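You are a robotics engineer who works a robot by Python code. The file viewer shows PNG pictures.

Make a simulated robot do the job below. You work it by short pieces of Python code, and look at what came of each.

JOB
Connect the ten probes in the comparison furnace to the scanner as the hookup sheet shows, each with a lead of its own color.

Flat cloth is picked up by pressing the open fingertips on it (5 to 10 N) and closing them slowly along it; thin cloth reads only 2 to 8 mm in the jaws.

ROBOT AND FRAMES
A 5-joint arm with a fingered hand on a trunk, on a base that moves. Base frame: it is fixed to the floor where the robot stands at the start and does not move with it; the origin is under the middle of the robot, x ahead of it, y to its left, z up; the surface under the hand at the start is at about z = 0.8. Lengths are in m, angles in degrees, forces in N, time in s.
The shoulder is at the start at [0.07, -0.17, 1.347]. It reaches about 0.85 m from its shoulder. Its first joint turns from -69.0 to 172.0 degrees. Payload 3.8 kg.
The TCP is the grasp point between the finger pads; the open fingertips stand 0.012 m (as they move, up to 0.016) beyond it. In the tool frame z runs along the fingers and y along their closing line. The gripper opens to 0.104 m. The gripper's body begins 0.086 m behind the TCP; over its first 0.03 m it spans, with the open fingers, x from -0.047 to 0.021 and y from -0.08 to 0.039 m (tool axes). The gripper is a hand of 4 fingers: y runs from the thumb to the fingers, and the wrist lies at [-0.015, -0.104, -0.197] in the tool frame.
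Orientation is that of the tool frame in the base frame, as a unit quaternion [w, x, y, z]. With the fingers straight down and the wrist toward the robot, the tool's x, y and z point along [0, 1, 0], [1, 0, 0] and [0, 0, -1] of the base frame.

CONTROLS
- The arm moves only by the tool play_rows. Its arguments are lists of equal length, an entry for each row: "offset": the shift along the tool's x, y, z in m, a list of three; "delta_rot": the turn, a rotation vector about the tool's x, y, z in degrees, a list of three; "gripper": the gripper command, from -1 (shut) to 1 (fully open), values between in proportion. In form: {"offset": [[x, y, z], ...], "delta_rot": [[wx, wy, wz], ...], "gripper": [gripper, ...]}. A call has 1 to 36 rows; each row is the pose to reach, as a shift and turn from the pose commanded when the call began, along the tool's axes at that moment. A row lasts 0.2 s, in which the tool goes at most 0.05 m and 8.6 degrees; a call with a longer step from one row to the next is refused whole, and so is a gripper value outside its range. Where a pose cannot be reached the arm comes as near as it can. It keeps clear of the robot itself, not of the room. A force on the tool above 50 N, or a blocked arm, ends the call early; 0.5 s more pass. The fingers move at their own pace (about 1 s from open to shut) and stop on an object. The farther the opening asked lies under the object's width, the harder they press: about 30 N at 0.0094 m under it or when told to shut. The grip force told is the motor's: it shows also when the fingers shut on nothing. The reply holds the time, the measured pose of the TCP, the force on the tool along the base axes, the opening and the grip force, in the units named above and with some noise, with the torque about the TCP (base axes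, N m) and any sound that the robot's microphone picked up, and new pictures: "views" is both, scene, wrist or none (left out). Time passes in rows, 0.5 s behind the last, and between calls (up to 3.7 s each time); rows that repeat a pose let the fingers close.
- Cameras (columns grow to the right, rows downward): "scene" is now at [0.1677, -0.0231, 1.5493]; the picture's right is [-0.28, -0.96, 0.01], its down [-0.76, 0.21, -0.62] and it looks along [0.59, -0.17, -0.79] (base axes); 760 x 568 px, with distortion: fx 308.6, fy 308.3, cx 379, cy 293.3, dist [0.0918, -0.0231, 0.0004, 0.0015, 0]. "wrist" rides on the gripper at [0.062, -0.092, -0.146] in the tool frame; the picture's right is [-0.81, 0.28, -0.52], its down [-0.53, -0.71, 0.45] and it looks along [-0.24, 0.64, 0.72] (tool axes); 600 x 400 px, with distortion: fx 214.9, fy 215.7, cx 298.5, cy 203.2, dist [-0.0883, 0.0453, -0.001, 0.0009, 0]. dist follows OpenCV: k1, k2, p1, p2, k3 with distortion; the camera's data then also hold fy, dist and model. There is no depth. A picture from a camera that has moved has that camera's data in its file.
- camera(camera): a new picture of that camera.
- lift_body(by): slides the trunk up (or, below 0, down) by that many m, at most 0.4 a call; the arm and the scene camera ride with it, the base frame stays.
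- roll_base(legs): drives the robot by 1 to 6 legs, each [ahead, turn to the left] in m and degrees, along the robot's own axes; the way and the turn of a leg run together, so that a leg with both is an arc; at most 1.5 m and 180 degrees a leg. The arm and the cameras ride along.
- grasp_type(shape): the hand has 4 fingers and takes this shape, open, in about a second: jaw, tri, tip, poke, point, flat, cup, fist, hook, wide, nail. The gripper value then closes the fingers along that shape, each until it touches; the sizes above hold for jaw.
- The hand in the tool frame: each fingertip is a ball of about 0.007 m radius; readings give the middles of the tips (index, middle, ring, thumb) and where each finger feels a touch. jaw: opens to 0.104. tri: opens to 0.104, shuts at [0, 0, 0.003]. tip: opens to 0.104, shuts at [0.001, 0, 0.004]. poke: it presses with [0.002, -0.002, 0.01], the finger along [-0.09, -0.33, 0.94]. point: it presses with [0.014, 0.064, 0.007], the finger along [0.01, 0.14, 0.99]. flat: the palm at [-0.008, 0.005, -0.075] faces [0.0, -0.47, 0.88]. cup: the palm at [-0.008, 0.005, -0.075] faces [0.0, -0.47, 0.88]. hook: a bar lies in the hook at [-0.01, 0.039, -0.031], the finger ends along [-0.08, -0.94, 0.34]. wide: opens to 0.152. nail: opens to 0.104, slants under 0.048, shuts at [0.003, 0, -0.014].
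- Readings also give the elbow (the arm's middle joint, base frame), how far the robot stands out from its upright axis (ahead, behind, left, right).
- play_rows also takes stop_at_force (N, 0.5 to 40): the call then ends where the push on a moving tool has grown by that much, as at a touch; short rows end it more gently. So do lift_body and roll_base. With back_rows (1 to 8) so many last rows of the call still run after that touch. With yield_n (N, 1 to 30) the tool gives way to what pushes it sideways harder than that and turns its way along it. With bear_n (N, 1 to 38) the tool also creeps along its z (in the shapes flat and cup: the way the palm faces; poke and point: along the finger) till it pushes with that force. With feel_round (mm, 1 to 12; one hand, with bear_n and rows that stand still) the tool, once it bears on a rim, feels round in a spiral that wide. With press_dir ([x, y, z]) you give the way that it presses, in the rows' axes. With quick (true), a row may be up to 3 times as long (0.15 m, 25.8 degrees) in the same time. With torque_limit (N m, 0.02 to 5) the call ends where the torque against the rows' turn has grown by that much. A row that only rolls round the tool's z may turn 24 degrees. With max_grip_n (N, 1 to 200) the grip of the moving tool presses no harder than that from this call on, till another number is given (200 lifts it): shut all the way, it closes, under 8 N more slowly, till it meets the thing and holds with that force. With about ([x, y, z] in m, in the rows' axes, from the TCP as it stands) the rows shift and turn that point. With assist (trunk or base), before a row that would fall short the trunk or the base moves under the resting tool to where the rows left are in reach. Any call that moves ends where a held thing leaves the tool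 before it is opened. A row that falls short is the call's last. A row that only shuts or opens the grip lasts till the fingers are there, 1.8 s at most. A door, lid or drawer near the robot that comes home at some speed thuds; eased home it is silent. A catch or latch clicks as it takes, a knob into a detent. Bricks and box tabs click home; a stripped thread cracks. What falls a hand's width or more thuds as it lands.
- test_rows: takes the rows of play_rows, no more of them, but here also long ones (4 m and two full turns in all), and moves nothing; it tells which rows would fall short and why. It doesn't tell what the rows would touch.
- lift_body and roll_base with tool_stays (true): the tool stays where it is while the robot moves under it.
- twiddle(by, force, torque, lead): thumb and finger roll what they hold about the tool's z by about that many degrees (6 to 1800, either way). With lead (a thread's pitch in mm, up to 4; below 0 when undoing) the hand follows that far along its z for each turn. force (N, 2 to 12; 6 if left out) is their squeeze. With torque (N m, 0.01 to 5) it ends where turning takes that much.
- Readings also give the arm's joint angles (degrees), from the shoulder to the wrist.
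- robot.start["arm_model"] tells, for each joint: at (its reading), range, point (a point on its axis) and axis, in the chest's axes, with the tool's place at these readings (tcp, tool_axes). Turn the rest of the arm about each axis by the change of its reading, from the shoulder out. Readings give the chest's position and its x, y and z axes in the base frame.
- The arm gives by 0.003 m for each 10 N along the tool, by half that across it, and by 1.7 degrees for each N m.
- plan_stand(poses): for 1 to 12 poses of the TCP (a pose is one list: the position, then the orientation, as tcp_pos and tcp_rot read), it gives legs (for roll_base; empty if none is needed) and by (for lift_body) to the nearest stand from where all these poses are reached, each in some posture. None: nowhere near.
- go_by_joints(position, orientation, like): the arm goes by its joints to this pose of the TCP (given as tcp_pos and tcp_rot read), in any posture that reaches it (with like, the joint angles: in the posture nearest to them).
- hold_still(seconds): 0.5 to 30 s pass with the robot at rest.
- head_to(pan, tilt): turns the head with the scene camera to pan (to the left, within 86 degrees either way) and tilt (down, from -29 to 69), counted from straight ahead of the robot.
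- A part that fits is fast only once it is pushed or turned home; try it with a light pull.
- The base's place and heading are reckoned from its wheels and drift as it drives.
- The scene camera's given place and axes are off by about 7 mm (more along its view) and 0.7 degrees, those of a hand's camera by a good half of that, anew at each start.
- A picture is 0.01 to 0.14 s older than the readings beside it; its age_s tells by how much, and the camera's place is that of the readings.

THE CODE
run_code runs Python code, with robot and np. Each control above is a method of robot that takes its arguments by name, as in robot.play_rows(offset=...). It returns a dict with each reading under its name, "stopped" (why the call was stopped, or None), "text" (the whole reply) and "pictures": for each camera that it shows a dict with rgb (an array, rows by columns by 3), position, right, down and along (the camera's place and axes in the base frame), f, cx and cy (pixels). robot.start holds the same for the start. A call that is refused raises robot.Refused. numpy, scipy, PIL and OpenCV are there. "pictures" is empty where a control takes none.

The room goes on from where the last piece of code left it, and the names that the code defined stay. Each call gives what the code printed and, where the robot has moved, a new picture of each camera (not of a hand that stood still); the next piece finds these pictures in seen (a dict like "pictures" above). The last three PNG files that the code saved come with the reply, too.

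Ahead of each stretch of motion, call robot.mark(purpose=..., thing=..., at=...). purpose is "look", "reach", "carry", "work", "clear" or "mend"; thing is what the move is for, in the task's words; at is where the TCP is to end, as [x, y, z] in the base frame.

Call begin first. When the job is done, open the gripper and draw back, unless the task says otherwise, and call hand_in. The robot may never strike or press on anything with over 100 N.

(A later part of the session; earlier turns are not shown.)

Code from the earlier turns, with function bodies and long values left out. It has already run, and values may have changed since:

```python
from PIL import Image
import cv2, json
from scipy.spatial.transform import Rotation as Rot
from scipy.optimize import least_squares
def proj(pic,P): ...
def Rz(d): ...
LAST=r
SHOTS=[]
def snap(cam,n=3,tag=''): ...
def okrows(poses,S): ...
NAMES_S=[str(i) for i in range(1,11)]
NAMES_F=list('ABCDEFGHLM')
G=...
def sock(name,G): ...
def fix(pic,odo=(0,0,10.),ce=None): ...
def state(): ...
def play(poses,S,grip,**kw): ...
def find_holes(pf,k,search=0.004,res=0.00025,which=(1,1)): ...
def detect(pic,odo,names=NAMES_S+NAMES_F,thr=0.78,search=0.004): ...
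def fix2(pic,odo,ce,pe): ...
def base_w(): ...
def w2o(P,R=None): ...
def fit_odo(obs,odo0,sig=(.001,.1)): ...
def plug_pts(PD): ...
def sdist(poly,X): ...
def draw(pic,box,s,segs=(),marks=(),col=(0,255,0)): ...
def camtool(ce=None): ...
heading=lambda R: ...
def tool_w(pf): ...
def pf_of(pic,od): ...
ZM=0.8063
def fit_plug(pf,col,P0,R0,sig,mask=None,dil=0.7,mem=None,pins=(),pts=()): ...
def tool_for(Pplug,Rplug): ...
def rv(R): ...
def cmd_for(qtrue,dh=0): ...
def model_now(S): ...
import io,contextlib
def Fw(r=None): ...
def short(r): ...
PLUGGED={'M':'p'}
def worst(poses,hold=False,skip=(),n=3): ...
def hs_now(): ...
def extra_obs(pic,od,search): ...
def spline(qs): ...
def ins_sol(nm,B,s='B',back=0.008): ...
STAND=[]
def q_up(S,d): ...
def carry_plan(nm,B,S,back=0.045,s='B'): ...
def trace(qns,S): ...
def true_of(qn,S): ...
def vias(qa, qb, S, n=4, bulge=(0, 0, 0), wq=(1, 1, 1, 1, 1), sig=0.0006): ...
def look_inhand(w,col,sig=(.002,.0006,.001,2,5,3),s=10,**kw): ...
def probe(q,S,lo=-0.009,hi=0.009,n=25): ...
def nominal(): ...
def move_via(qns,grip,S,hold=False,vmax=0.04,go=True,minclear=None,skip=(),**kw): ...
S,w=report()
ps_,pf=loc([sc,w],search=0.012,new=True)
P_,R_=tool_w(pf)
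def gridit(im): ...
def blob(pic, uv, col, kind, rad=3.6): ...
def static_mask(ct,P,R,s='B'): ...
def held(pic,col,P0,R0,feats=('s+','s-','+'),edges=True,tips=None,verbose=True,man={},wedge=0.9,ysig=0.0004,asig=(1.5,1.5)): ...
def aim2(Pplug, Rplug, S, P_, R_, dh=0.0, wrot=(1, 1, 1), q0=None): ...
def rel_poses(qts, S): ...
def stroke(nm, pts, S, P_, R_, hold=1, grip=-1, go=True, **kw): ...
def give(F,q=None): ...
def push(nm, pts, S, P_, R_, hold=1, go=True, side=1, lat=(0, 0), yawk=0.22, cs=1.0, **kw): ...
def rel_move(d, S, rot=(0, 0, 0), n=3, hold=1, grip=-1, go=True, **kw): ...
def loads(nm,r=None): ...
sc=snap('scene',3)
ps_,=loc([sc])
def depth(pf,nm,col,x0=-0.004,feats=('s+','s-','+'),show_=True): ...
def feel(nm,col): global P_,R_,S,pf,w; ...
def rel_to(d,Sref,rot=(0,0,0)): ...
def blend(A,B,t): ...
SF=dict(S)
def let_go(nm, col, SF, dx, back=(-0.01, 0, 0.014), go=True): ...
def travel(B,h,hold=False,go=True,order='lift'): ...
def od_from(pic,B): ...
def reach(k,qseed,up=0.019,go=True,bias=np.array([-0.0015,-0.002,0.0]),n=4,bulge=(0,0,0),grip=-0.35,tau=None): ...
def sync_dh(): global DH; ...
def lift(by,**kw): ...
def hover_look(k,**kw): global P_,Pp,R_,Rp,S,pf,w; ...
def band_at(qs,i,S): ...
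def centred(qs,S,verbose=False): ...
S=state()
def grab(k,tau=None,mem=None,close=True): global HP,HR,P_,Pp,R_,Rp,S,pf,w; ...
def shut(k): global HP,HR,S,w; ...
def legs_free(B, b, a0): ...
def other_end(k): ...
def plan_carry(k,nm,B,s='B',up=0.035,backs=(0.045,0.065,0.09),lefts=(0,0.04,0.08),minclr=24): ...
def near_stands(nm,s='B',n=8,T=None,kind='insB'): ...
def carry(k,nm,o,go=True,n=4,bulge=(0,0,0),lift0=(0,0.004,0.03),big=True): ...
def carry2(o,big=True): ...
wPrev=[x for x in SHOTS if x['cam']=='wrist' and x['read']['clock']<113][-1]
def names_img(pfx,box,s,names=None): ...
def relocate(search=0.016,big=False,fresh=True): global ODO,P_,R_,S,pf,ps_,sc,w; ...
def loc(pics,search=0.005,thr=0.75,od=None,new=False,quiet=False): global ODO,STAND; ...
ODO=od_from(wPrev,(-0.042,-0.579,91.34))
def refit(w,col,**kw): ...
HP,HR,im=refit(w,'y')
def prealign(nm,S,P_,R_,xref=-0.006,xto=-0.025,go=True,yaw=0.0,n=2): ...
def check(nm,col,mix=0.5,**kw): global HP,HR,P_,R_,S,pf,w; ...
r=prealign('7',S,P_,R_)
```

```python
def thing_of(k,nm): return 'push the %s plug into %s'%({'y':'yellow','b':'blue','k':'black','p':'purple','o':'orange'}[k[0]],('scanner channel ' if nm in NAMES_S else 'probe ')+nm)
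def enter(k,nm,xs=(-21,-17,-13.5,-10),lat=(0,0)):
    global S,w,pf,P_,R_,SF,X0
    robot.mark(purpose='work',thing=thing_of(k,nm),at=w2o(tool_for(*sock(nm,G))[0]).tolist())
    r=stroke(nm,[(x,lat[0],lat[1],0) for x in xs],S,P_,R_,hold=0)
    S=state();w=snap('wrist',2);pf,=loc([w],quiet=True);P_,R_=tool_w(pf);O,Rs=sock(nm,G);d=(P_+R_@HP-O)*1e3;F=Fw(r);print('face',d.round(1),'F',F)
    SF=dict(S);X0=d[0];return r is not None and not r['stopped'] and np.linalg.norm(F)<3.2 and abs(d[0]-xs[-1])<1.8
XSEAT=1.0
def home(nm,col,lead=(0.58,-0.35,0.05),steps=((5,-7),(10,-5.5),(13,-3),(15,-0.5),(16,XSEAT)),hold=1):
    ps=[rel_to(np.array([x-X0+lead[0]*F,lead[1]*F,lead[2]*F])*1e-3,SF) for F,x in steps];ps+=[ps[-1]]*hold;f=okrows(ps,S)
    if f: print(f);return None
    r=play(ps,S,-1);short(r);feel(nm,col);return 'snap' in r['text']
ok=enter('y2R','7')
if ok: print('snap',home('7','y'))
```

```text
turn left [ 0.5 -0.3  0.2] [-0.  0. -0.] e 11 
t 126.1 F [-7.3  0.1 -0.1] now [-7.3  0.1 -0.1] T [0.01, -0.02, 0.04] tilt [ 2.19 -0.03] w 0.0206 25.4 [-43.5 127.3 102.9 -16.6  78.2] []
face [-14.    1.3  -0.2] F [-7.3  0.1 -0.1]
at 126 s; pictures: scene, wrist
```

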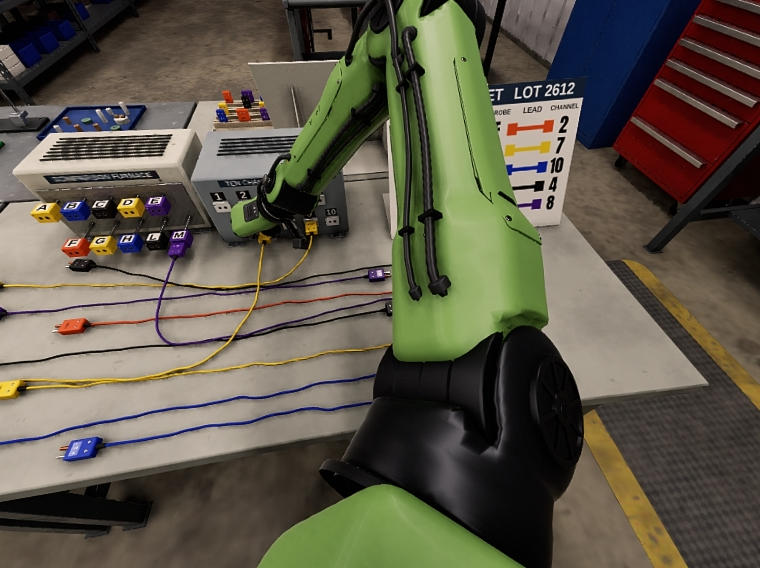

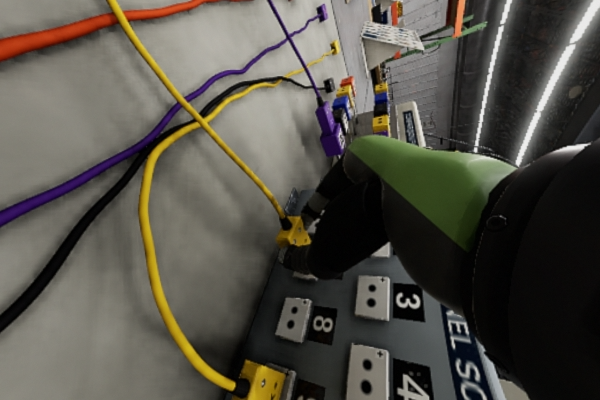

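```python
HPk,HRk=HP.copy(),HR.copy();check('7','y',mix=1.0);loads('7');print(LAST['fingertips'],LAST.get('touch'));depth(pf,'7','y',show_=False)
O,Rs=sock('7',G)
for x in SHOTS[-3:]:
    if x['cam']=='wrist':
        ob=detect(x,ODO,['3','4','8'],0.7,0.005);px=dict(x,**x['pose'])
        print(x['id'],[(k,np.round(np.array(find_holes(px,k,0.003)[2:])*1e3,2).tolist()) for k,*_ in ob],((tool_w(px)[0]-O)*1e3).round(1),((tool_w(fix(x,ODO))[0]-O)*1e3).round(1))
```

```text
loc ['3,4,8,D,'] rms 0.09 pe [[0.3, 0.2, 1.4, 0.2, -0.0, -0.1]] base [ 0.135 -0.305 53.973]
held: pinch in plug [-19.7   0.1   1.8] tau 37.7 yaw 0.4 roll -3.3 res {'s+': [0.3, -0.6], 's-': [1.0, -0.6], '+': [0.1, 0.0]} pin tip [-24.3   0.1  25.4]
held: pinch in plug [-21.1   0.    2.5] tau 34.7 yaw 0.6 roll -0.3 res {'s+': [-0.6, -0.1], 's-': [0.8, -0.1], '+': [-0.0, 0.4]} pin tip [-26.2   0.3  25.4]
new estimate moves the pin tips by [ 0.1 -0.3 -1.4]
face-socket mm [-13.9   1.2  -1.2] pin tips [ 1.1  1.1 -1.7] deg [ 1.8  1.8 -0.6] model-seen [ 2.  -0.5 -0.2]
force [-7.3  0.1 -0.1] moment at the pins [ 0.013 -0.058  0.047]
[[0.0013, 0.0166, 0.0035], [-0.0094, -0.0018, -0.0581], [-0.0243, -0.0044, -0.0665], [0.0028, -0.0168, 0.002]] [[0.0011, 0.0129, 0.0038], None, None, [0.0013, -0.012, 0.003]]
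depth: face at -1.2 mm side [0.9 1.4] deg [ 9.8 -3.  -3.1] rms 1.01
67 [('3', [0.02, -0.02]), ('4', [-0.02, -0.03]), ('8', [0.01, 0.06])] [-45.4  -1.7   6.5] [-45.6  -3.9   6.9]
68 [('3', [0.11, -0.03]), ('4', [-0.14, -0.05]), ('8', [0.17, 0.14])] [-34.1   1.5   5. ] [-34.5   1.2   3.2]
69 [('3', [0.1, -0.04]), ('4', [-0.14, -0.06]), ('8', [0.17, 0.14])] [-34.1   1.5   5. ] [-34.5   1.2   3.2]
at 126 s; pictures: scene, wrist, a.png
```

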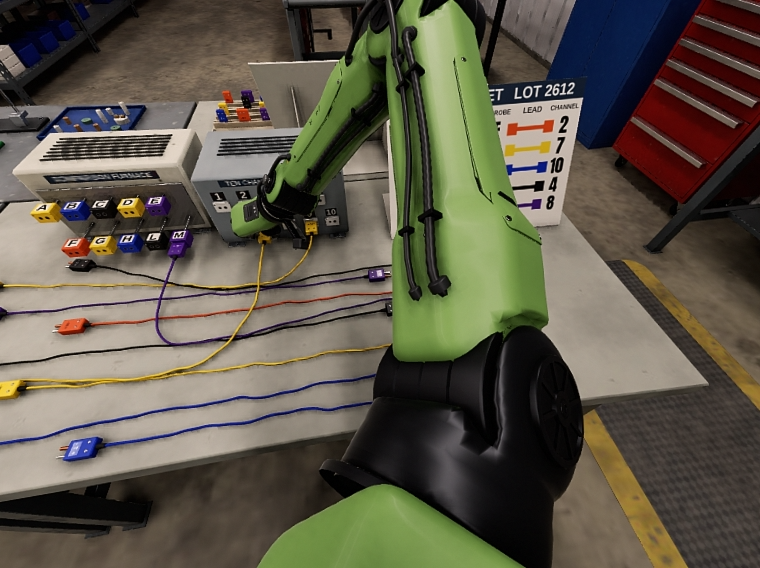

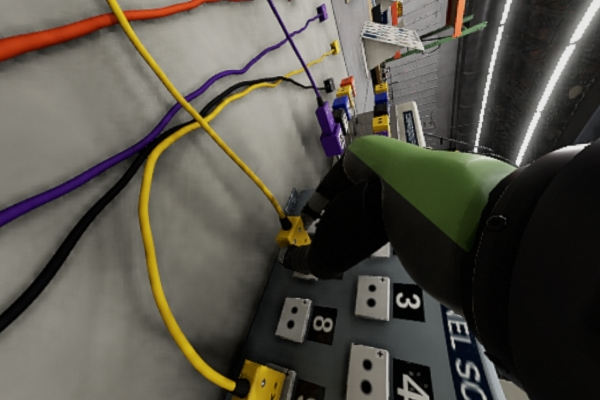

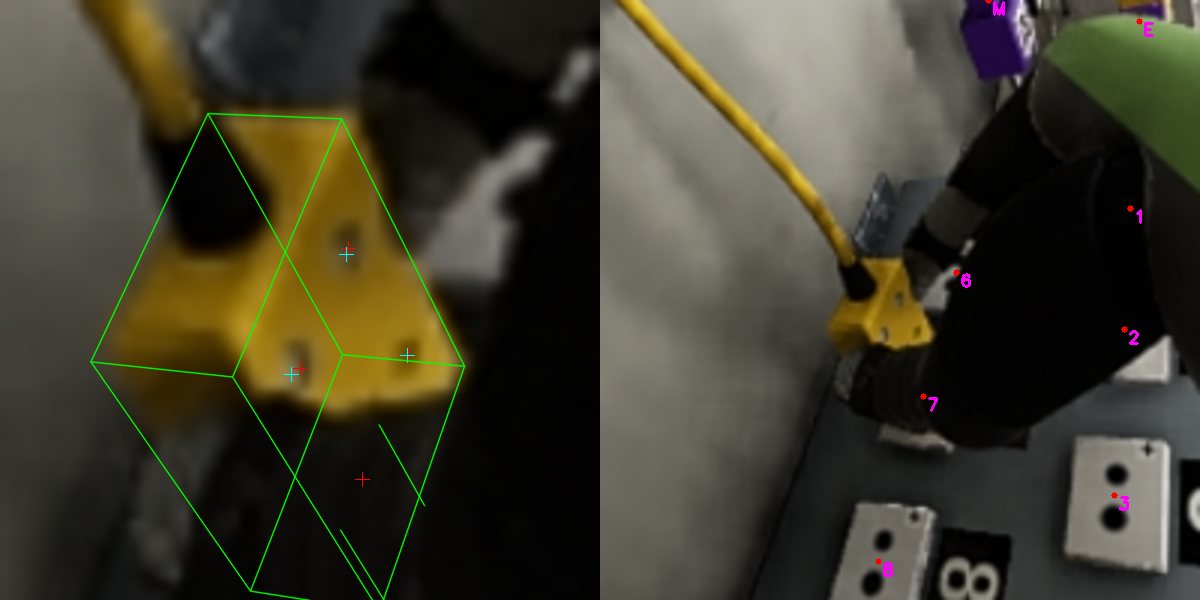

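```python
from scipy.special import erf
def chroma(rgb,col):
    x=rgb.astype(float);r,g,b=x[...,0],x[...,1],x[...,2]
    return {'y':(r+g)/2-b,'o':r-(g+b)/2,'b':b-(r+g)/2,'p':(b+r)/2-g}[col]
MODEL=dict(L=0.035,W=0.0254,H=0.0127,b=0.0012,sx=-0.026,sy=0.006,mx=-0.0108,my=0.0063,r0=0.0036,r1=0.0024,rl=0.011,sz=0.0003,blur=0.9)
_a=np.linspace(0,2*np.pi,16,endpoint=False);_C=np.c_[np.zeros(16),np.cos(_a),np.sin(_a)]
def soft(d,s): return 0.5*(1-erf(d/(s*1.4142)))
def line_d(a,b,X,ref):
    t=(b-a)/np.linalg.norm(b-a);n=np.array([-t[1],t[0]]);n=n if (ref-a)@n<0 else -n;return (X-a)@n
def basis(ct,P,R,X,M):
    L,W,H,s=M['L'],M['W'],M['H'],M['blur'];pr=lambda V:proj(ct,P+np.array(V,float)@R.T);cam=R.T@(ct['position']-P);sd=1 if cam[1]>0 else -1
    sil=soft(sdist(pr(plug_pts(M)),X),s);e=0.0003
    ex=-L+e if cam[0]<-L else -e
    c0,c1,c2,c3,tc,rc,sc_=pr([(ex,sd*(W/2-e),H/2-e),(-L-ex,sd*(W/2-e),H/2-e),(ex,-sd*(W/2-e),H/2-e),(ex,sd*(W/2-e),-H/2+e),(-L/2,0,H/2),(ex,0,0),(-L/2,sd*W/2,0)])
    s2=s*1.3;top=soft(line_d(c0,c1,X,tc),s2)*soft(line_d(c0,c2,X,tc),s2);rear=(1-top)*soft(line_d(c0,c3,X,rc),s2);side=1-top-rear
    rel=1-soft(sdist(pr(np.r_[_C*M['r0']+[-L,0,0],_C*M['r1']+[-L-M['rl'],0,0]]),X),s)
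    B=[sil*rel*f for f in (top,rear,side)];g=(X-tc)/12;B+=[B[0]*g[:,0],B[0]*g[:,1],B[0]*g[:,0]*g[:,1],B[0]*g[:,0]**2,B[0]*g[:,1]**2,B[1]*g[:,1]]
    for x,y,z,rx,ry in ((M['sx'],M['sy'],M['sz'],0.0011,0.0011),(M['sx'],-M['sy'],M['sz'],0.0011,0.0011),(M['mx'],M['my'],0,0.0008,0.0008),(M['mx'],-M['my'],0,0.0005,0.0008),(M['mx'],0,0,0.0017,0.0012)):
        c,a,b=pr([(x,y,H/2+z),(x+rx,y,H/2+z),(x,y+ry,H/2+z)]);A=np.c_[a-c,b-c];Ci=np.linalg.inv(A@A.T+s*s*np.eye(2));d=X-c;B.append(-np.exp(-0.5*((d@Ci)*d).sum(1)))
    return np.array(B).T
def occluders(pic,ct,P,R,col,M,hand=True):
    x=pic['rgb'].astype(int);m=np.zeros(x.shape[:2],np.uint8)
    a,b=proj(ct,P+np.array([[-M['L']-M['rl']+0.002,0,0],[-M['L']-0.04,0,0]])@R.T);cv2.line(m,tuple(np.round(a).astype(int).tolist()),tuple(np.round(b).astype(int).tolist()),1,11)
    if hand:
        # the thumb: colourless pixels well inside the plug's outline, and what hangs on to them
        ch=chroma(pic['rgb'],col);uv=proj(ct,P+plug_pts(M)@R.T);inn=np.zeros_like(m);cv2.fillConvexPoly(inn,cv2.convexHull(np.round(uv).astype(np.int32)),1);lv=np.percentile(ch[inn>0],85)
        rel=np.zeros_like(m);cv2.fillConvexPoly(rel,cv2.convexHull(np.round(proj(ct,P+np.r_[_C*M['r0']+[-M['L'],0,0],_C*M['r1']+[-M['L']-M['rl'],0,0]]@R.T)).astype(np.int32)),1)
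        th=((ch<0.15*lv)&(cv2.erode(inn,np.ones((5,5),np.uint8))>0)&(cv2.dilate(rel,np.ones((7,7),np.uint8))==0)).astype(np.uint8);th=cv2.morphologyEx(th,cv2.MORPH_OPEN,np.ones((2,2),np.uint8))
        m|=cv2.dilate(th,cv2.getStructuringElement(cv2.MORPH_ELLIPSE,(7,7)))|cv2.dilate(cv2.erode(th,np.ones((3,3),np.uint8)),cv2.getStructuringElement(cv2.MORPH_ELLIPSE,(13,13)))
    return m>0
def pixset(pic,ct,P,R,col,M,hand=True,pad=3.2):
    uv=proj(ct,P+plug_pts(M)@R.T);lo=np.maximum(np.floor(uv.min(0)-6),0).astype(int);hi=np.minimum(np.ceil(uv.max(0)+6),np.array(pic['rgb'].shape[1::-1])-1).astype(int)
    X,Y=np.meshgrid(np.arange(lo[0],hi[0]+1),np.arange(lo[1],hi[1]+1));X=np.c_[X.ravel(),Y.ravel()];X=X[(sdist(uv,X)<pad)&~occluders(pic,ct,P,R,col,M,hand)[X[:,1],X[:,0]]]
    return X,chroma(pic['rgb'],col)[X[:,1],X[:,0]]
def cres(ct,P,R,X,y,M):
    B=np.c_[basis(ct,P,R,X,M),np.ones(len(X))];lam=np.r_[[1e-3]*3,[0.3]*6,[0.1]*5,1.];c=np.linalg.solve(B.T@B+np.diag(lam),B.T@y);return (B@c-y)/np.percentile(y,85)
def tfit(pic,pfx,k,P0,R0,M=MODEL,hand=True):
    x=np.zeros(3);pose=lambda x:(P0+np.r_[x[:2]*1e-3,0]-R0[:,0]*0.0175+Rz(x[2])@R0[:,0]*0.0175,Rz(x[2])@R0)
    for it in range(2):
        X,y=pixset(pic,pfx,*pose(x),k[0],M,hand);s=least_squares(lambda x:cres(pfx,*pose(x),X,y,M)/0.06,x,loss='soft_l1',diff_step=None,jac='3-point');x=s.x
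    return (*pose(x),X,y,np.sqrt(np.mean(s.fun**2))*0.06)
wY=[x for x in SHOTS if x['cam']=='wrist' and abs(x['read']['clock']-109.9)<0.1][-1];pfY=pf_of(wY,od_from(wY,(-0.042,-0.579,91.34)))
P0=np.array([0.6008,-0.2838,ZM])+Rz(-89.6)[:,0]*0.0175;P,R,X,y,rms=tfit(wY,pfY,'y',P0,Rz(-89.6));print((P-P0)*1e3,heading(R),rms,len(X))
def resim(ct,P,R,X,y,M=MODEL,s=9):
    e=cres(ct,P,R,X,y,M);lv=np.percentile(y,85);lo=X.min(0)-2;im=np.zeros((3,56,46));i,j=np.clip(X[:,1]-lo[1],0,55),np.clip(X[:,0]-lo[0],0,45);im[0,i,j]=y/lv*200;im[1,i,j]=(y/lv+e)*200;im[2]=60;im[2,i,j]=128+e*400
    return np.array(Image.fromarray(np.clip(np.hstack(im),0,255).astype(np.uint8)).resize((138*s,56*s),Image.NEAREST))
Image.fromarray(resim(pfY,P,R,X,y)).save('a.png')
```

```text
locate n 4 rms 0.08 pe [[0.0, 0.0, 1.6, -0.0, -0.1, -0.0]]
[1.1238 0.4371 0.    ] -87.57760466423966 0.1017212293737606 1350
at 126 s; pictures: a.png
```

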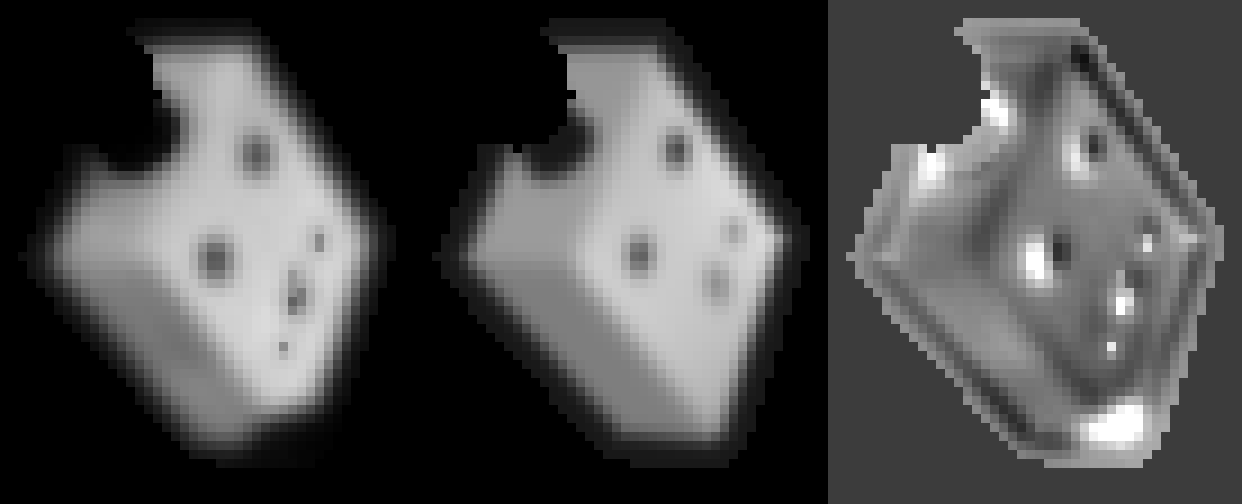

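```python
def thumb_mask(pic,pad=2.0):
    m=np.zeros((400,600),np.uint8);ct=camtool();t=np.array(pic['read']['fingertips'][3]);c=proj(ct,t)+(-3,-3.5);r_=0.0085/np.linalg.norm(t-ct['position'])*215+pad+0.5
    cv2.circle(m,(int(round(c[0])),int(round(c[1]))),int(round(r_)),1,-1)
    cv2.fillPoly(m,[np.round([(c[0],c[1]-r_),(311-pad,c[1]-r_-3),(315-pad,232),(322-pad,212),(400,200),(400,300),(c[0],c[1]+r_+6)]).astype(np.int32)],1);return m>0
def occluders(pic,ct,P,R,col,M,hand=True):
    m=np.zeros(pic['rgb'].shape[:2],np.uint8);a,b=proj(ct,P+np.array([[-M['L']-M['rl']-0.001,0,0],[-M['L']-0.04,0,0]])@R.T);px=ct['f']/np.linalg.norm(P-ct['position'])
    cv2.line(m,tuple(np.round(a).astype(int).tolist()),tuple(np.round(b).astype(int).tolist()),1,int(0.004*px+6))
    return (m>0)|thumb_mask(pic) if (hand and pic['cam']=='wrist') else m>0
MODEL.update(blur=1.35,r0=0.0042)
sh=lambda t,cam='wrist':[x for x in SHOTS if x['cam']==cam and abs(x['read']['clock']-t)<0.06][-1]
BA_=(0.113,-0.351,67.78);BB_=(-0.042,-0.579,91.34)
SETS=[(sh(66.3),BA_,'y',(0.8096,-0.313,-90.4)),(sh(66.3),BA_,'p',(0.733,-0.356,-90)),(sh(68.1),BA_,'y',(0.8096,-0.313,-90.4)),(sh(68.1),BA_,'p',(0.733,-0.356,-90)),(sh(69.0),BA_,'y',(0.8096,-0.313,-90.4)),(sh(109.9),BB_,'y',(0.6008,-0.2838,-89.6)),(sh(110.6),BB_,'y',(0.6008,-0.2838,-89.6))]
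DATA=[];ims=[]
for pic,B,col,(u,v,psi) in SETS:
    with contextlib.redirect_stdout(io.StringIO()): pfx=pf_of(pic,od_from(pic,B))
    R0=Rz(psi);P0=np.array([u,v,ZM])+R0[:,0]*0.0175;P0,R0=fit_plug(pfx,col,P0,R0,(.006,.006,.0002,.2,.2,6),thumb_mask(pic))[:2];P0[2]=ZM;R0=Rz(heading(R0))
    P,R,X,y,rms=tfit(pic,pfx,col,P0,R0);DATA.append((pfx,P,R,X,y));print(((P-P0)*1e3).round(1),round(heading(R),1),round(rms,3))
KEYS=['L','W','H','b','sx','sy','mx','my','r0','r1','blur'];SC_=np.array([1e-3]*10+[0.3])
def fall(z):
    M=dict(MODEL,**{k:MODEL[k]+a*s_ for k,a,s_ in zip(KEYS,z,SC_)});r=[z[:len(KEYS)]*1.0]
    for i,(pfx,P,R,X,y) in enumerate(DATA):
        x=z[len(KEYS)+3*i:][:3];r.append(cres(pfx,P+np.r_[x[:2]*1e-3,(M['H']-0.0127)/2],Rz(x[2])@R,X,y,M)/0.06)
    return np.concatenate(r)
s=least_squares(fall,np.zeros(len(KEYS)+3*len(DATA)),loss='soft_l1',max_nfev=12);M2=dict(MODEL,**{k:MODEL[k]+a*s_ for k,a,s_ in zip(KEYS,s.x,SC_)});print({k:round(v,4) for k,v in M2.items()},s.x[len(KEYS):].reshape(-1,3).round(1).tolist(),np.sqrt(np.mean(s.fun**2))*0.06)
for i in (1,2,5):
    pfx,P,R,X,y=DATA[i];x=s.x[len(KEYS)+3*i:][:3];ims.append(resim(pfx,P+np.r_[x[:2]*1e-3,(M2['H']-0.0127)/2],Rz(x[2])@R,X,y,M2,5))
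Image.fromarray(np.vstack(ims)).save('a.png')
```

```text
[0.1 0.3 0. ] -90.0 0.054
[-0.2  0.6  0. ] -89.7 0.074
[ 0.6 -0.2  0. ] -89.1 0.071
[-0.5  1.1  0. ] -90.5 0.08
[ 0.5 -0.6  0. ] -88.9 0.078
[ 0.5 -0.5  0. ] -88.9 0.071
[-1.2 -1.3  0. ] -88.1 0.083
{'L': np.float64(0.0343), 'W': np.float64(0.0257), 'H': np.float64(0.0106), 'b': np.float64(-0.0003), 'sx': np.float64(-0.0254), 'sy': np.float64(0.0062), 'mx': np.float64(-0.008), 'my': np.float64(0.0071), 'r0': np.float64(0.0035), 'r1': np.float64(0.0045), 'rl': 0.011, 'sz': 0.0003, 'blur': np.float64(1.4921)} [[1.7, 0.1, 0.3], [0.9, -0.4, 0.4], [0.8, -1.5, -0.3], [-0.0, -2.6, 0.4], [0.8, -1.7, -0.5], [1.0, -1.5, 0.3], [0.7, -1.9, -0.5]] 0.05572269095136355
at 126 s; pictures: a.png
```

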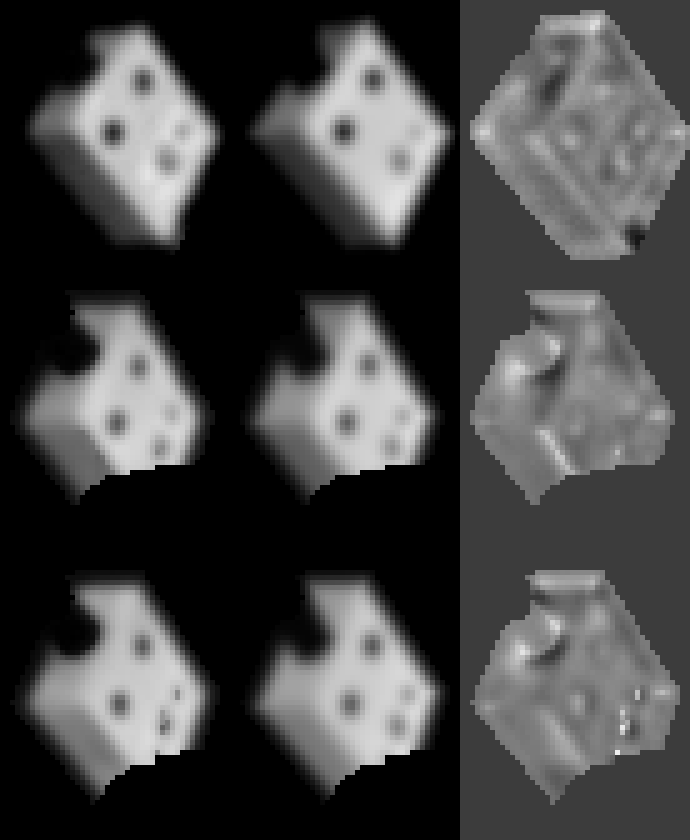

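```python
from scipy.ndimage import gaussian_filter
def body_pts(M):
    L,W,H,b,c=M['L'],M['W'],M['H'],M['b'],M['bc'];P=[]
    for sx in (-1,1):
        for sy in (-1,1):
            for a in (0,np.pi/4,np.pi/2):
                for z,ins in ((H/2,b),(H/2-b,0)):
                    for sz in (-1,1): P.append((-L/2+sx*(L/2-c+(c-ins)*np.cos(a)),sy*(W/2-c+(c-ins)*np.sin(a)),sz*z))
    return np.array(P)
def basis(ct,P,R,X,M):
    L,W,H=M['L'],M['W'],M['H'];s=0.45;pr=lambda V:proj(ct,P+np.array(V,float)@R.T);cam=R.T@(ct['position']-P);sd=1 if cam[1]>0 else -1
    lo=X.min(0)-3;n=X.max(0)+4-lo;gx,gy=np.meshgrid(np.arange(n[0])+lo[0],np.arange(n[1])+lo[1]);Z=np.c_[gx.ravel(),gy.ravel()]
    sil=soft(sdist(pr(body_pts(M)),Z),s);e=M['e'];ex=-L+e if cam[0]<-L/2 else -e
    c0,c1,c2,c3,tc,rc=pr([(ex,sd*(W/2-e),H/2-e),(-L-ex,sd*(W/2-e),H/2-e),(ex,-sd*(W/2-e),H/2-e),(ex,sd*(W/2-e),-H/2+e),(-L/2,0,H/2),(ex,0,0)])
    top=soft(line_d(c0,c1,Z,tc),0.7)*soft(line_d(c0,c2,Z,tc),0.7);rear=(1-top)*soft(line_d(c0,c3,Z,rc),0.9);side=1-top-rear
    rel=1-soft(sdist(pr(np.r_[_C*M['r0']+[-L,0,0],_C*M['r1']+[-L-M['rl'],0,0]]),Z),s)
    B=[sil*rel*f for f in (top,rear,side)];g=(Z-tc)/12;B+=[B[0]*g[:,0],B[0]*g[:,1],B[0]*g[:,0]*g[:,1],B[0]*g[:,0]**2,B[0]*g[:,1]**2,B[1]*g[:,1]]
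    for x,y,z,rx,ry in ((M['sx'],M['sy'],M['sz'],0.0009,0.0009),(M['sx'],-M['sy'],M['sz'],0.0009,0.0009),(M['mx'],M['my'],0,0.0007,0.0007),(M['mx'],-M['my'],0,0.0005,0.0007),(M['mx'],0,0,0.0017,0.0012)):
        c,a,b=pr([(x,y,H/2+z),(x+rx,y,H/2+z),(x,y+ry,H/2+z)]);A=np.c_[a-c,b-c];Ci=np.linalg.inv(A@A.T+s*s*np.eye(2));d=Z-c;B.append(-3*np.exp(-0.5*((d@Ci)*d).sum(1)))
    sg=np.sqrt(M['blur']**2-s*s);B=gaussian_filter(np.array(B).reshape(-1,n[1],n[0]),(0,sg,sg),mode='nearest')
    return B[:,X[:,1]-lo[1],X[:,0]-lo[0]].T
MODEL.update(L=0.035,W=0.0254,H=0.0127,b=0.0008,bc=0.002,e=0.0005,sx=-0.026,sy=0.006,mx=-0.0103,my=0.0063,r0=0.004,r1=0.0028,blur=1.45)
KEYS=['b','bc','e','sx','sy','mx','my','r0','r1','blur','L','W','H'];SC_=np.array([1e-3]*9+[0.3]+[0.0002]*3)
def fall(z):
    M=dict(MODEL,**{k:MODEL[k]+a*s_ for k,a,s_ in zip(KEYS,z,SC_)});r=[z[:len(KEYS)]*1.0]
    for i,(pfx,P,R,X,y) in enumerate(DATA):
        x=z[len(KEYS)+3*i:][:3];r.append(cres(pfx,P+np.r_[x[:2]*1e-3,(M['H']-0.0127)/2],Rz(x[2])@R,X,y,M)/0.06)
    return np.concatenate(r)
s=least_squares(fall,np.zeros(len(KEYS)+3*len(DATA)),loss='soft_l1',max_nfev=10);M2=dict(MODEL,**{k:float(MODEL[k]+a*s_) for k,a,s_ in zip(KEYS,s.x,SC_)});print({k:round(v,4) for k,v in M2.items()},s.x[len(KEYS):].reshape(-1,3).round(1).tolist(),np.sqrt(np.mean(s.fun**2))*0.06)
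ims=[]
for i in (1,2,5):
    pfx,P,R,X,y=DATA[i];x=s.x[len(KEYS)+3*i:][:3];ims.append(resim(pfx,P+np.r_[x[:2]*1e-3,(M2['H']-0.0127)/2],Rz(x[2])@R,X,y,M2,5))
Image.fromarray(np.vstack(ims)).save('a.png')
```

```text
{'L': 0.0362, 'W': 0.0274, 'H': 0.0106, 'b': 0.0, 'sx': -0.0263, 'sy': 0.0062, 'mx': -0.0091, 'my': 0.0069, 'r0': 0.0044, 'r1': 0.0036, 'rl': 0.011, 'sz': 0.0003, 'blur': 1.4294, 'bc': 0.003, 'e': 0.0015} [[1.8, -1.0, 0.7], [1.0, -1.4, 0.3], [1.0, -2.5, -0.2], [-0.3, -3.8, 0.1], [1.1, -2.6, -0.1], [1.1, -2.4, 0.3], [1.0, -2.6, -0.1]] 0.04794369786065135
at 126 s; pictures: a.png
```

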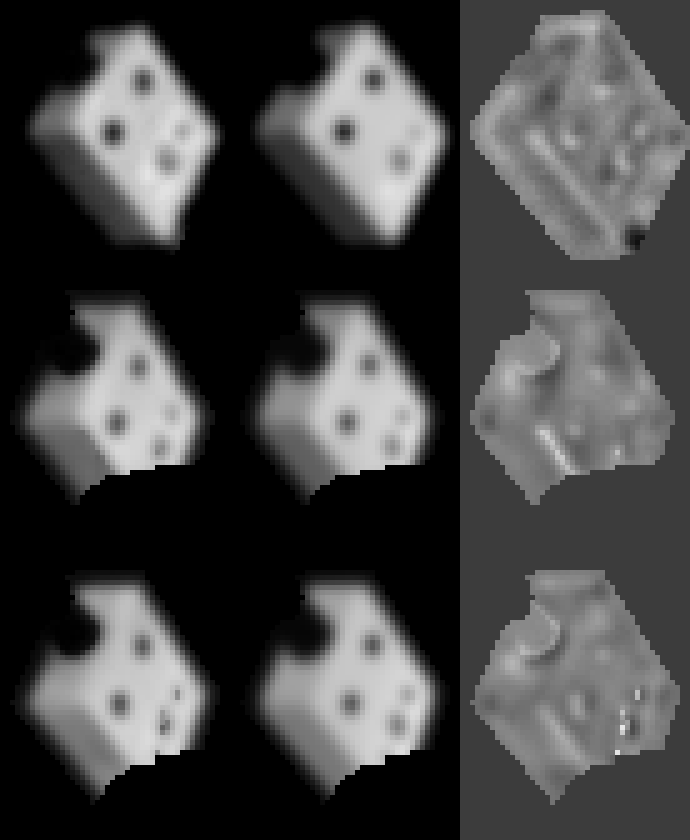

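```python
def body_pts(M):
    L,W,H,c=M['L'],M['W'],M['H'],M['bc'];P=[]
    for sx in (-1,1):
        for sy in (-1,1):
            for a in (0,np.pi/4,np.pi/2):
                for sz,b in ((1,M['b']),(-1,M['bb'])):
                    for z,ins in ((H/2,b),(H/2-b,0)): P.append((-L/2+sx*(L/2-c+(c-ins)*np.cos(a)),sy*(W/2-c+(c-ins)*np.sin(a)),sz*z))
    return np.array(P)
MODEL.update(bb=0.001,e=0.001,r0=0.0043,r1=0.0033,blur=1.43)
KEYS=['b','bb','bc','e','sx','sy','mx','my','r0','r1','blur','sz'];SC_=np.array([1e-3]*10+[0.3,0.0005])
s=least_squares(fall,np.zeros(len(KEYS)+3*len(DATA)),loss='soft_l1',max_nfev=10);M2=dict(MODEL,**{k:float(MODEL[k]+a*s_) for k,a,s_ in zip(KEYS,s.x,SC_)});print({k:round(v,4) for k,v in M2.items()},s.x[len(KEYS):].reshape(-1,3).round(1).tolist(),np.sqrt(np.mean(s.fun**2))*0.06)
MODEL.update(M2)
def hfit(pic,col,P0,R0,asig=(1.0,0.7),ysig=0.0003,tsig=4,verbose=True):
    ct=dict(camtool(),rgb=pic['rgb']);tips=np.array(pic['read']['fingertips']);mid=(tips[0]+tips[3])/2;mid[1]=YC if abs(mid[1]-YC)<0.001 else mid[1];ax=np.array([0,np.sign(R0[1,1]),0]);piv=R0.T@(mid-P0)
    def pose(x): R=R0@Rot.from_rotvec(np.radians(x[3:])).as_matrix();return P0+R0@(x[:3]*1e-3+piv)-R@piv,R
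    x=np.zeros(6)
    for it in range(2):
        X,y=pixset(pic,ct,*pose(x),col,MODEL)
        def f(x):
            P,R=pose(x);l=R.T@(mid-P);a=R.T@ax
            return np.r_[cres(ct,P,R,X,y,MODEL)/0.06*0.3,l[1]/ysig,np.degrees(a[0])/asig[0],np.degrees(a[2])/asig[1],x[0]/4,x[2]/3,x[4]/tsig]
        s=least_squares(f,x,loss='soft_l1',f_scale=0.6,jac='2-point',diff_step=None,x_scale=1.0,max_nfev=25);x=s.x
    P,R=pose(x);l=R.T@(mid-P)
    if verbose: print('hfit: pinch in plug',(l*1e3).round(1),'tau %.1f yaw %.1f roll %.1f'%(np.degrees(np.arctan2(R[2,0],-R[2,2])),np.degrees((R.T@ax)[0]),np.degrees((R.T@ax)[2])),'rms %.3f'%(np.sqrt(np.mean(s.fun[:-6]**2))*0.2),'pin tip',((P+R[:,0]*0.015)*1e3).round(1))
    return P,R,resim(ct,P,R,X,y,MODEL,5)
YC=-0.0003;ims=[]
for t in (74.1,80.5,82.5,83.7,111.7,122.0,124.8,126.1):
    c=[x for x in SHOTS if x['cam']=='wrist' and abs(x['read']['clock']-t)<0.45][-1];print(c['read']['clock'],end=' ');P,R,im=hfit(c,'y',HPk,HRk);ims.append(im)
Image.fromarray(np.hstack([np.vstack(ims[2:5]),np.vstack(ims[5:8])])).save('a.png')
```

```text
{'L': 0.035, 'W': 0.0254, 'H': 0.0127, 'b': -0.0003, 'sx': -0.025, 'sy': 0.0061, 'mx': -0.0088, 'my': 0.0067, 'r0': 0.0048, 'r1': 0.0039, 'rl': 0.011, 'sz': -0.0002, 'blur': 1.419, 'bc': 0.0024, 'e': 0.001, 'bb': 0.0023} [[-1.0, 0.9, 0.0], [-0.8, 1.1, -0.3], [-1.0, 1.1, -0.4], [-0.4, 0.9, -0.1], [-1.3, 1.0, -0.9], [-0.9, 1.2, -0.2], [-1.2, 1.0, -0.6]] 0.04711797632260431
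74.1 hfit: pinch in plug [-16.8   0.1   1.3] tau 37.0 yaw -0.9 roll 0.3 rms 0.120 pin tip [-24.7  -0.9  24.3]
80.5 hfit: pinch in plug [-17.4  -0.    1.5] tau 34.8 yaw -2.7 roll 0.0 rms 0.055 pin tip [-26.   -1.8  23.3]
82.5 hfit: pinch in plug [-17.7  -0.    1.6] tau 35.8 yaw -2.3 roll 0.4 rms 0.049 pin tip [-25.8  -1.6  24. ]
83.7 hfit: pinch in plug [-17.8  -0.1   1.5] tau 34.5 yaw -1.6 roll 0.4 rms 0.054 pin tip [-26.4  -1.1  23.3]
111.7 hfit: pinch in plug [-18.4  -0.    2.4] tau 35.5 yaw 0.5 roll 0.5 rms 0.051 pin tip [-25.5  -0.   24.4]
122.2 hfit: pinch in plug [-18.1  -0.1   1.9] tau 36.2 yaw 0.2 roll 0.7 rms 0.045 pin tip [-24.6  -0.1  24.5]
124.8 hfit: pinch in plug [-18.3  -0.    1.9] tau 36.7 yaw 0.3 roll 0.7 rms 0.055 pin tip [-24.6  -0.1  24.8]
126.1 hfit: pinch in plug [-18.4   0.    1.7] tau 37.7 yaw -2.9 roll -1.6 rms 0.063 pin tip [-23.3  -2.   24.5]
at 126 s; pictures: a.png
```

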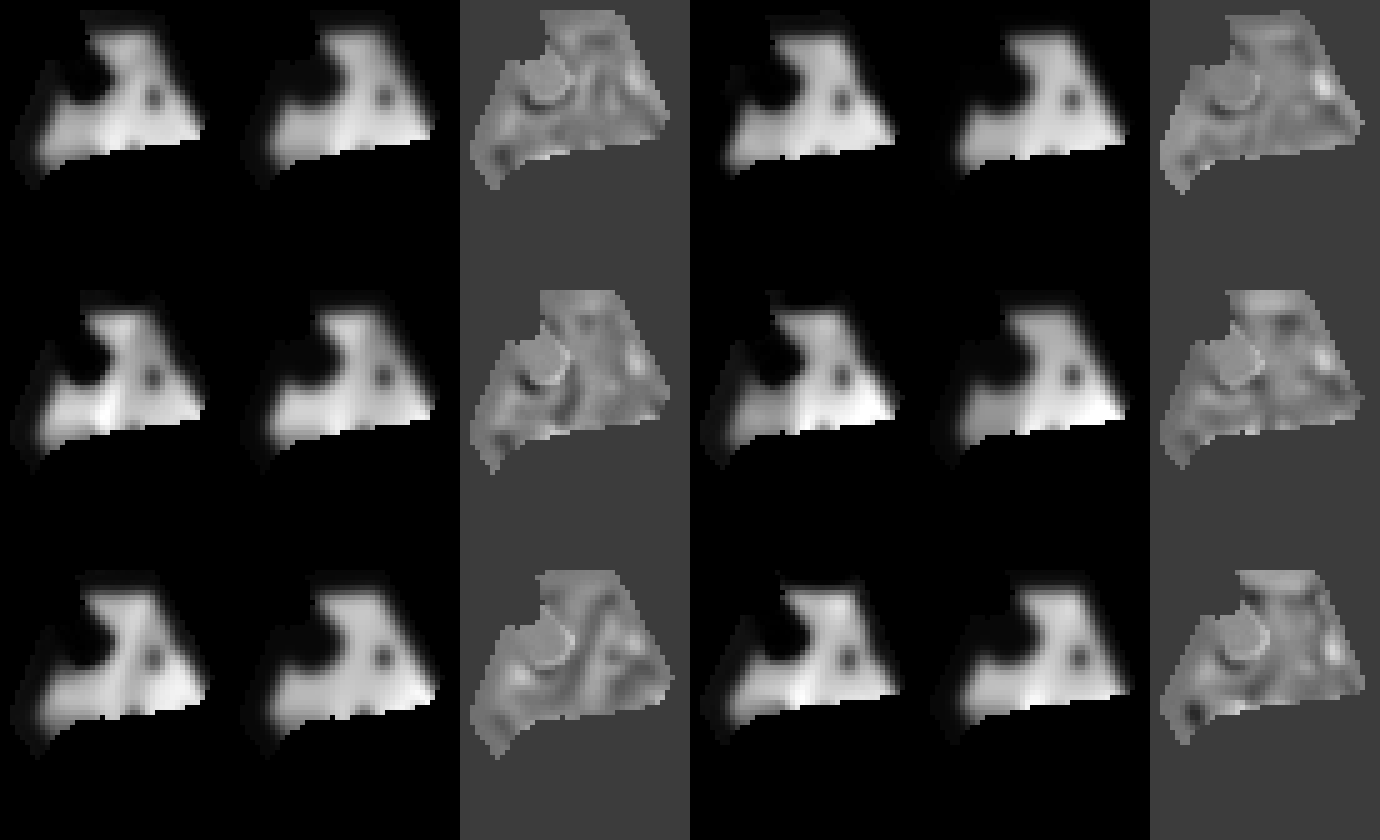

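```python
def retry(k,nm,dy,dz,back=5.5,fwd=0.0):
    global S,w,pf,P_,R_,SF,X0
    S=state();ps=[rel_to(np.array(d)*1e-3,S) for d in ((-back*0.8,dy*0.4,dz*0.4),(-back,dy,dz),(-back*0.55,dy,dz),(fwd,dy,dz))];f=okrows(ps,S)
    if f: print(f);return
    robot.mark(purpose='mend',thing=thing_of(k,nm),at=ps[-1][0].tolist());r=play(ps,S,-1);short(r)
    S=state();w=snap('wrist',2);pf,=loc([w],quiet=True);P_,R_=tool_w(pf);O,Rs=sock(nm,G);d=(P_+R_@HP-O)*1e3;F=Fw(r);print('face',d.round(1),'F',F)
    SF=dict(S);X0=d[0];return not r['stopped'] and np.linalg.norm(F)<3.2 and d[0]>-12.5
HP,HR=HPk.copy(),HRk.copy()
ok=retry('y2R','7',-0.8,1.3);refit(w,'y');P,R,im=hfit(w,'y',HPk,HRk);O,Rs=sock('7',G);print('tips by hfit',((P_+R_@(P+R[:,0]*0.015)-O)*1e3).round(1))
```

```text
t 127.6 F [-2.9  2.  -0.1] now [-2.9  2.  -0.1] T [-0.01, 0.03, 0.05] tilt [2.25 0.03] w 0.0204 14.8 [-43.1 126.5 102.8 -16.2  77.4] []
face [-10.6  -1.    1.5] F [-2.9  2.  -0.1]
held: pinch in plug [-19.    0.2   1.9] tau 36.8 yaw 3.4 roll -1.1 res {'s+': [0.1, -0.6], 's-': [0.3, -0.8], '+': [0.0, 0.1]} pin tip [-25.4   2.3  25.5]
held: pinch in plug [-20.2   0.1   2.5] tau 35.7 yaw 3.9 roll -0.3 res {'s+': [-0.2, -0.0], 's-': [0.2, -0.2], '+': [-0.0, 0.5]} pin tip [-26.4   2.8  26.1]
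hfit: pinch in plug [-17.4   0.    1.8] tau 37.4 yaw 1.7 roll 0.0 rms 0.056 pin tip [-24.    0.7  24.7]
tips by hfit [ 3.1 -0.7 -0.1]
at 128 s; pictures: scene, wrist
```

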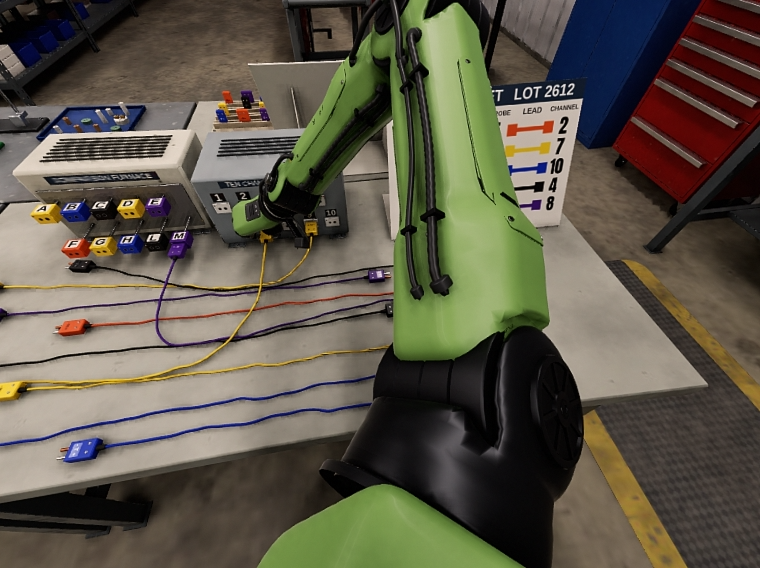

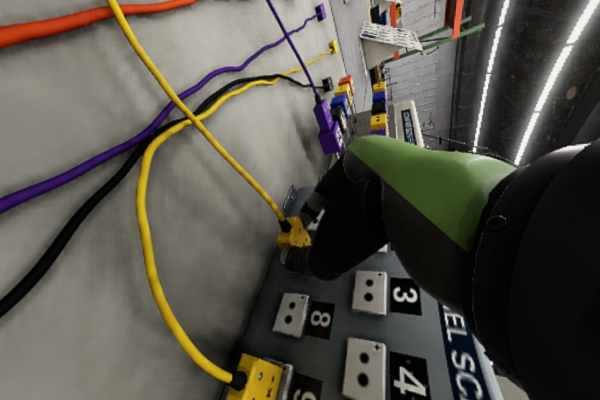

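```python
robot.mark(purpose='work',thing=thing_of('y2R','7'),at=w2o(tool_for(*sock('7',G))[0]).tolist())
SF=dict(S);P_off=rel_to([-0.0013,0.0013,-0.0003],S);SF['P'],SF['R']=P_off;X0=-11.0
print('snap',home('7','y'))
```

```text
t 129.1 F [-11.6   6.4  -3. ] now [-11.6   6.4  -3. ] T [0.02, 0.06, 0.22] tilt [2.12 0.01] w 0.0199 29.9 [-44.3 127.1  98.8 -12.   77.9] ['heard: snap']
tips [[1.2, 19.1, 4.5], [1.0, -15.4, 1.5]] in socket frame [[-16.7, 16.3, 0.3], [-18.6, -18.1, 3.4]]
depth: face at 0.9 mm side [0.1 0.1] deg [0.7 0.2 1.8] rms 0.17
force [-11.6   6.4  -3. ] moment at the pins [-0.017 -0.062  0.046]
snap True
at 129 s; pictures: scene, wrist, a.png
```

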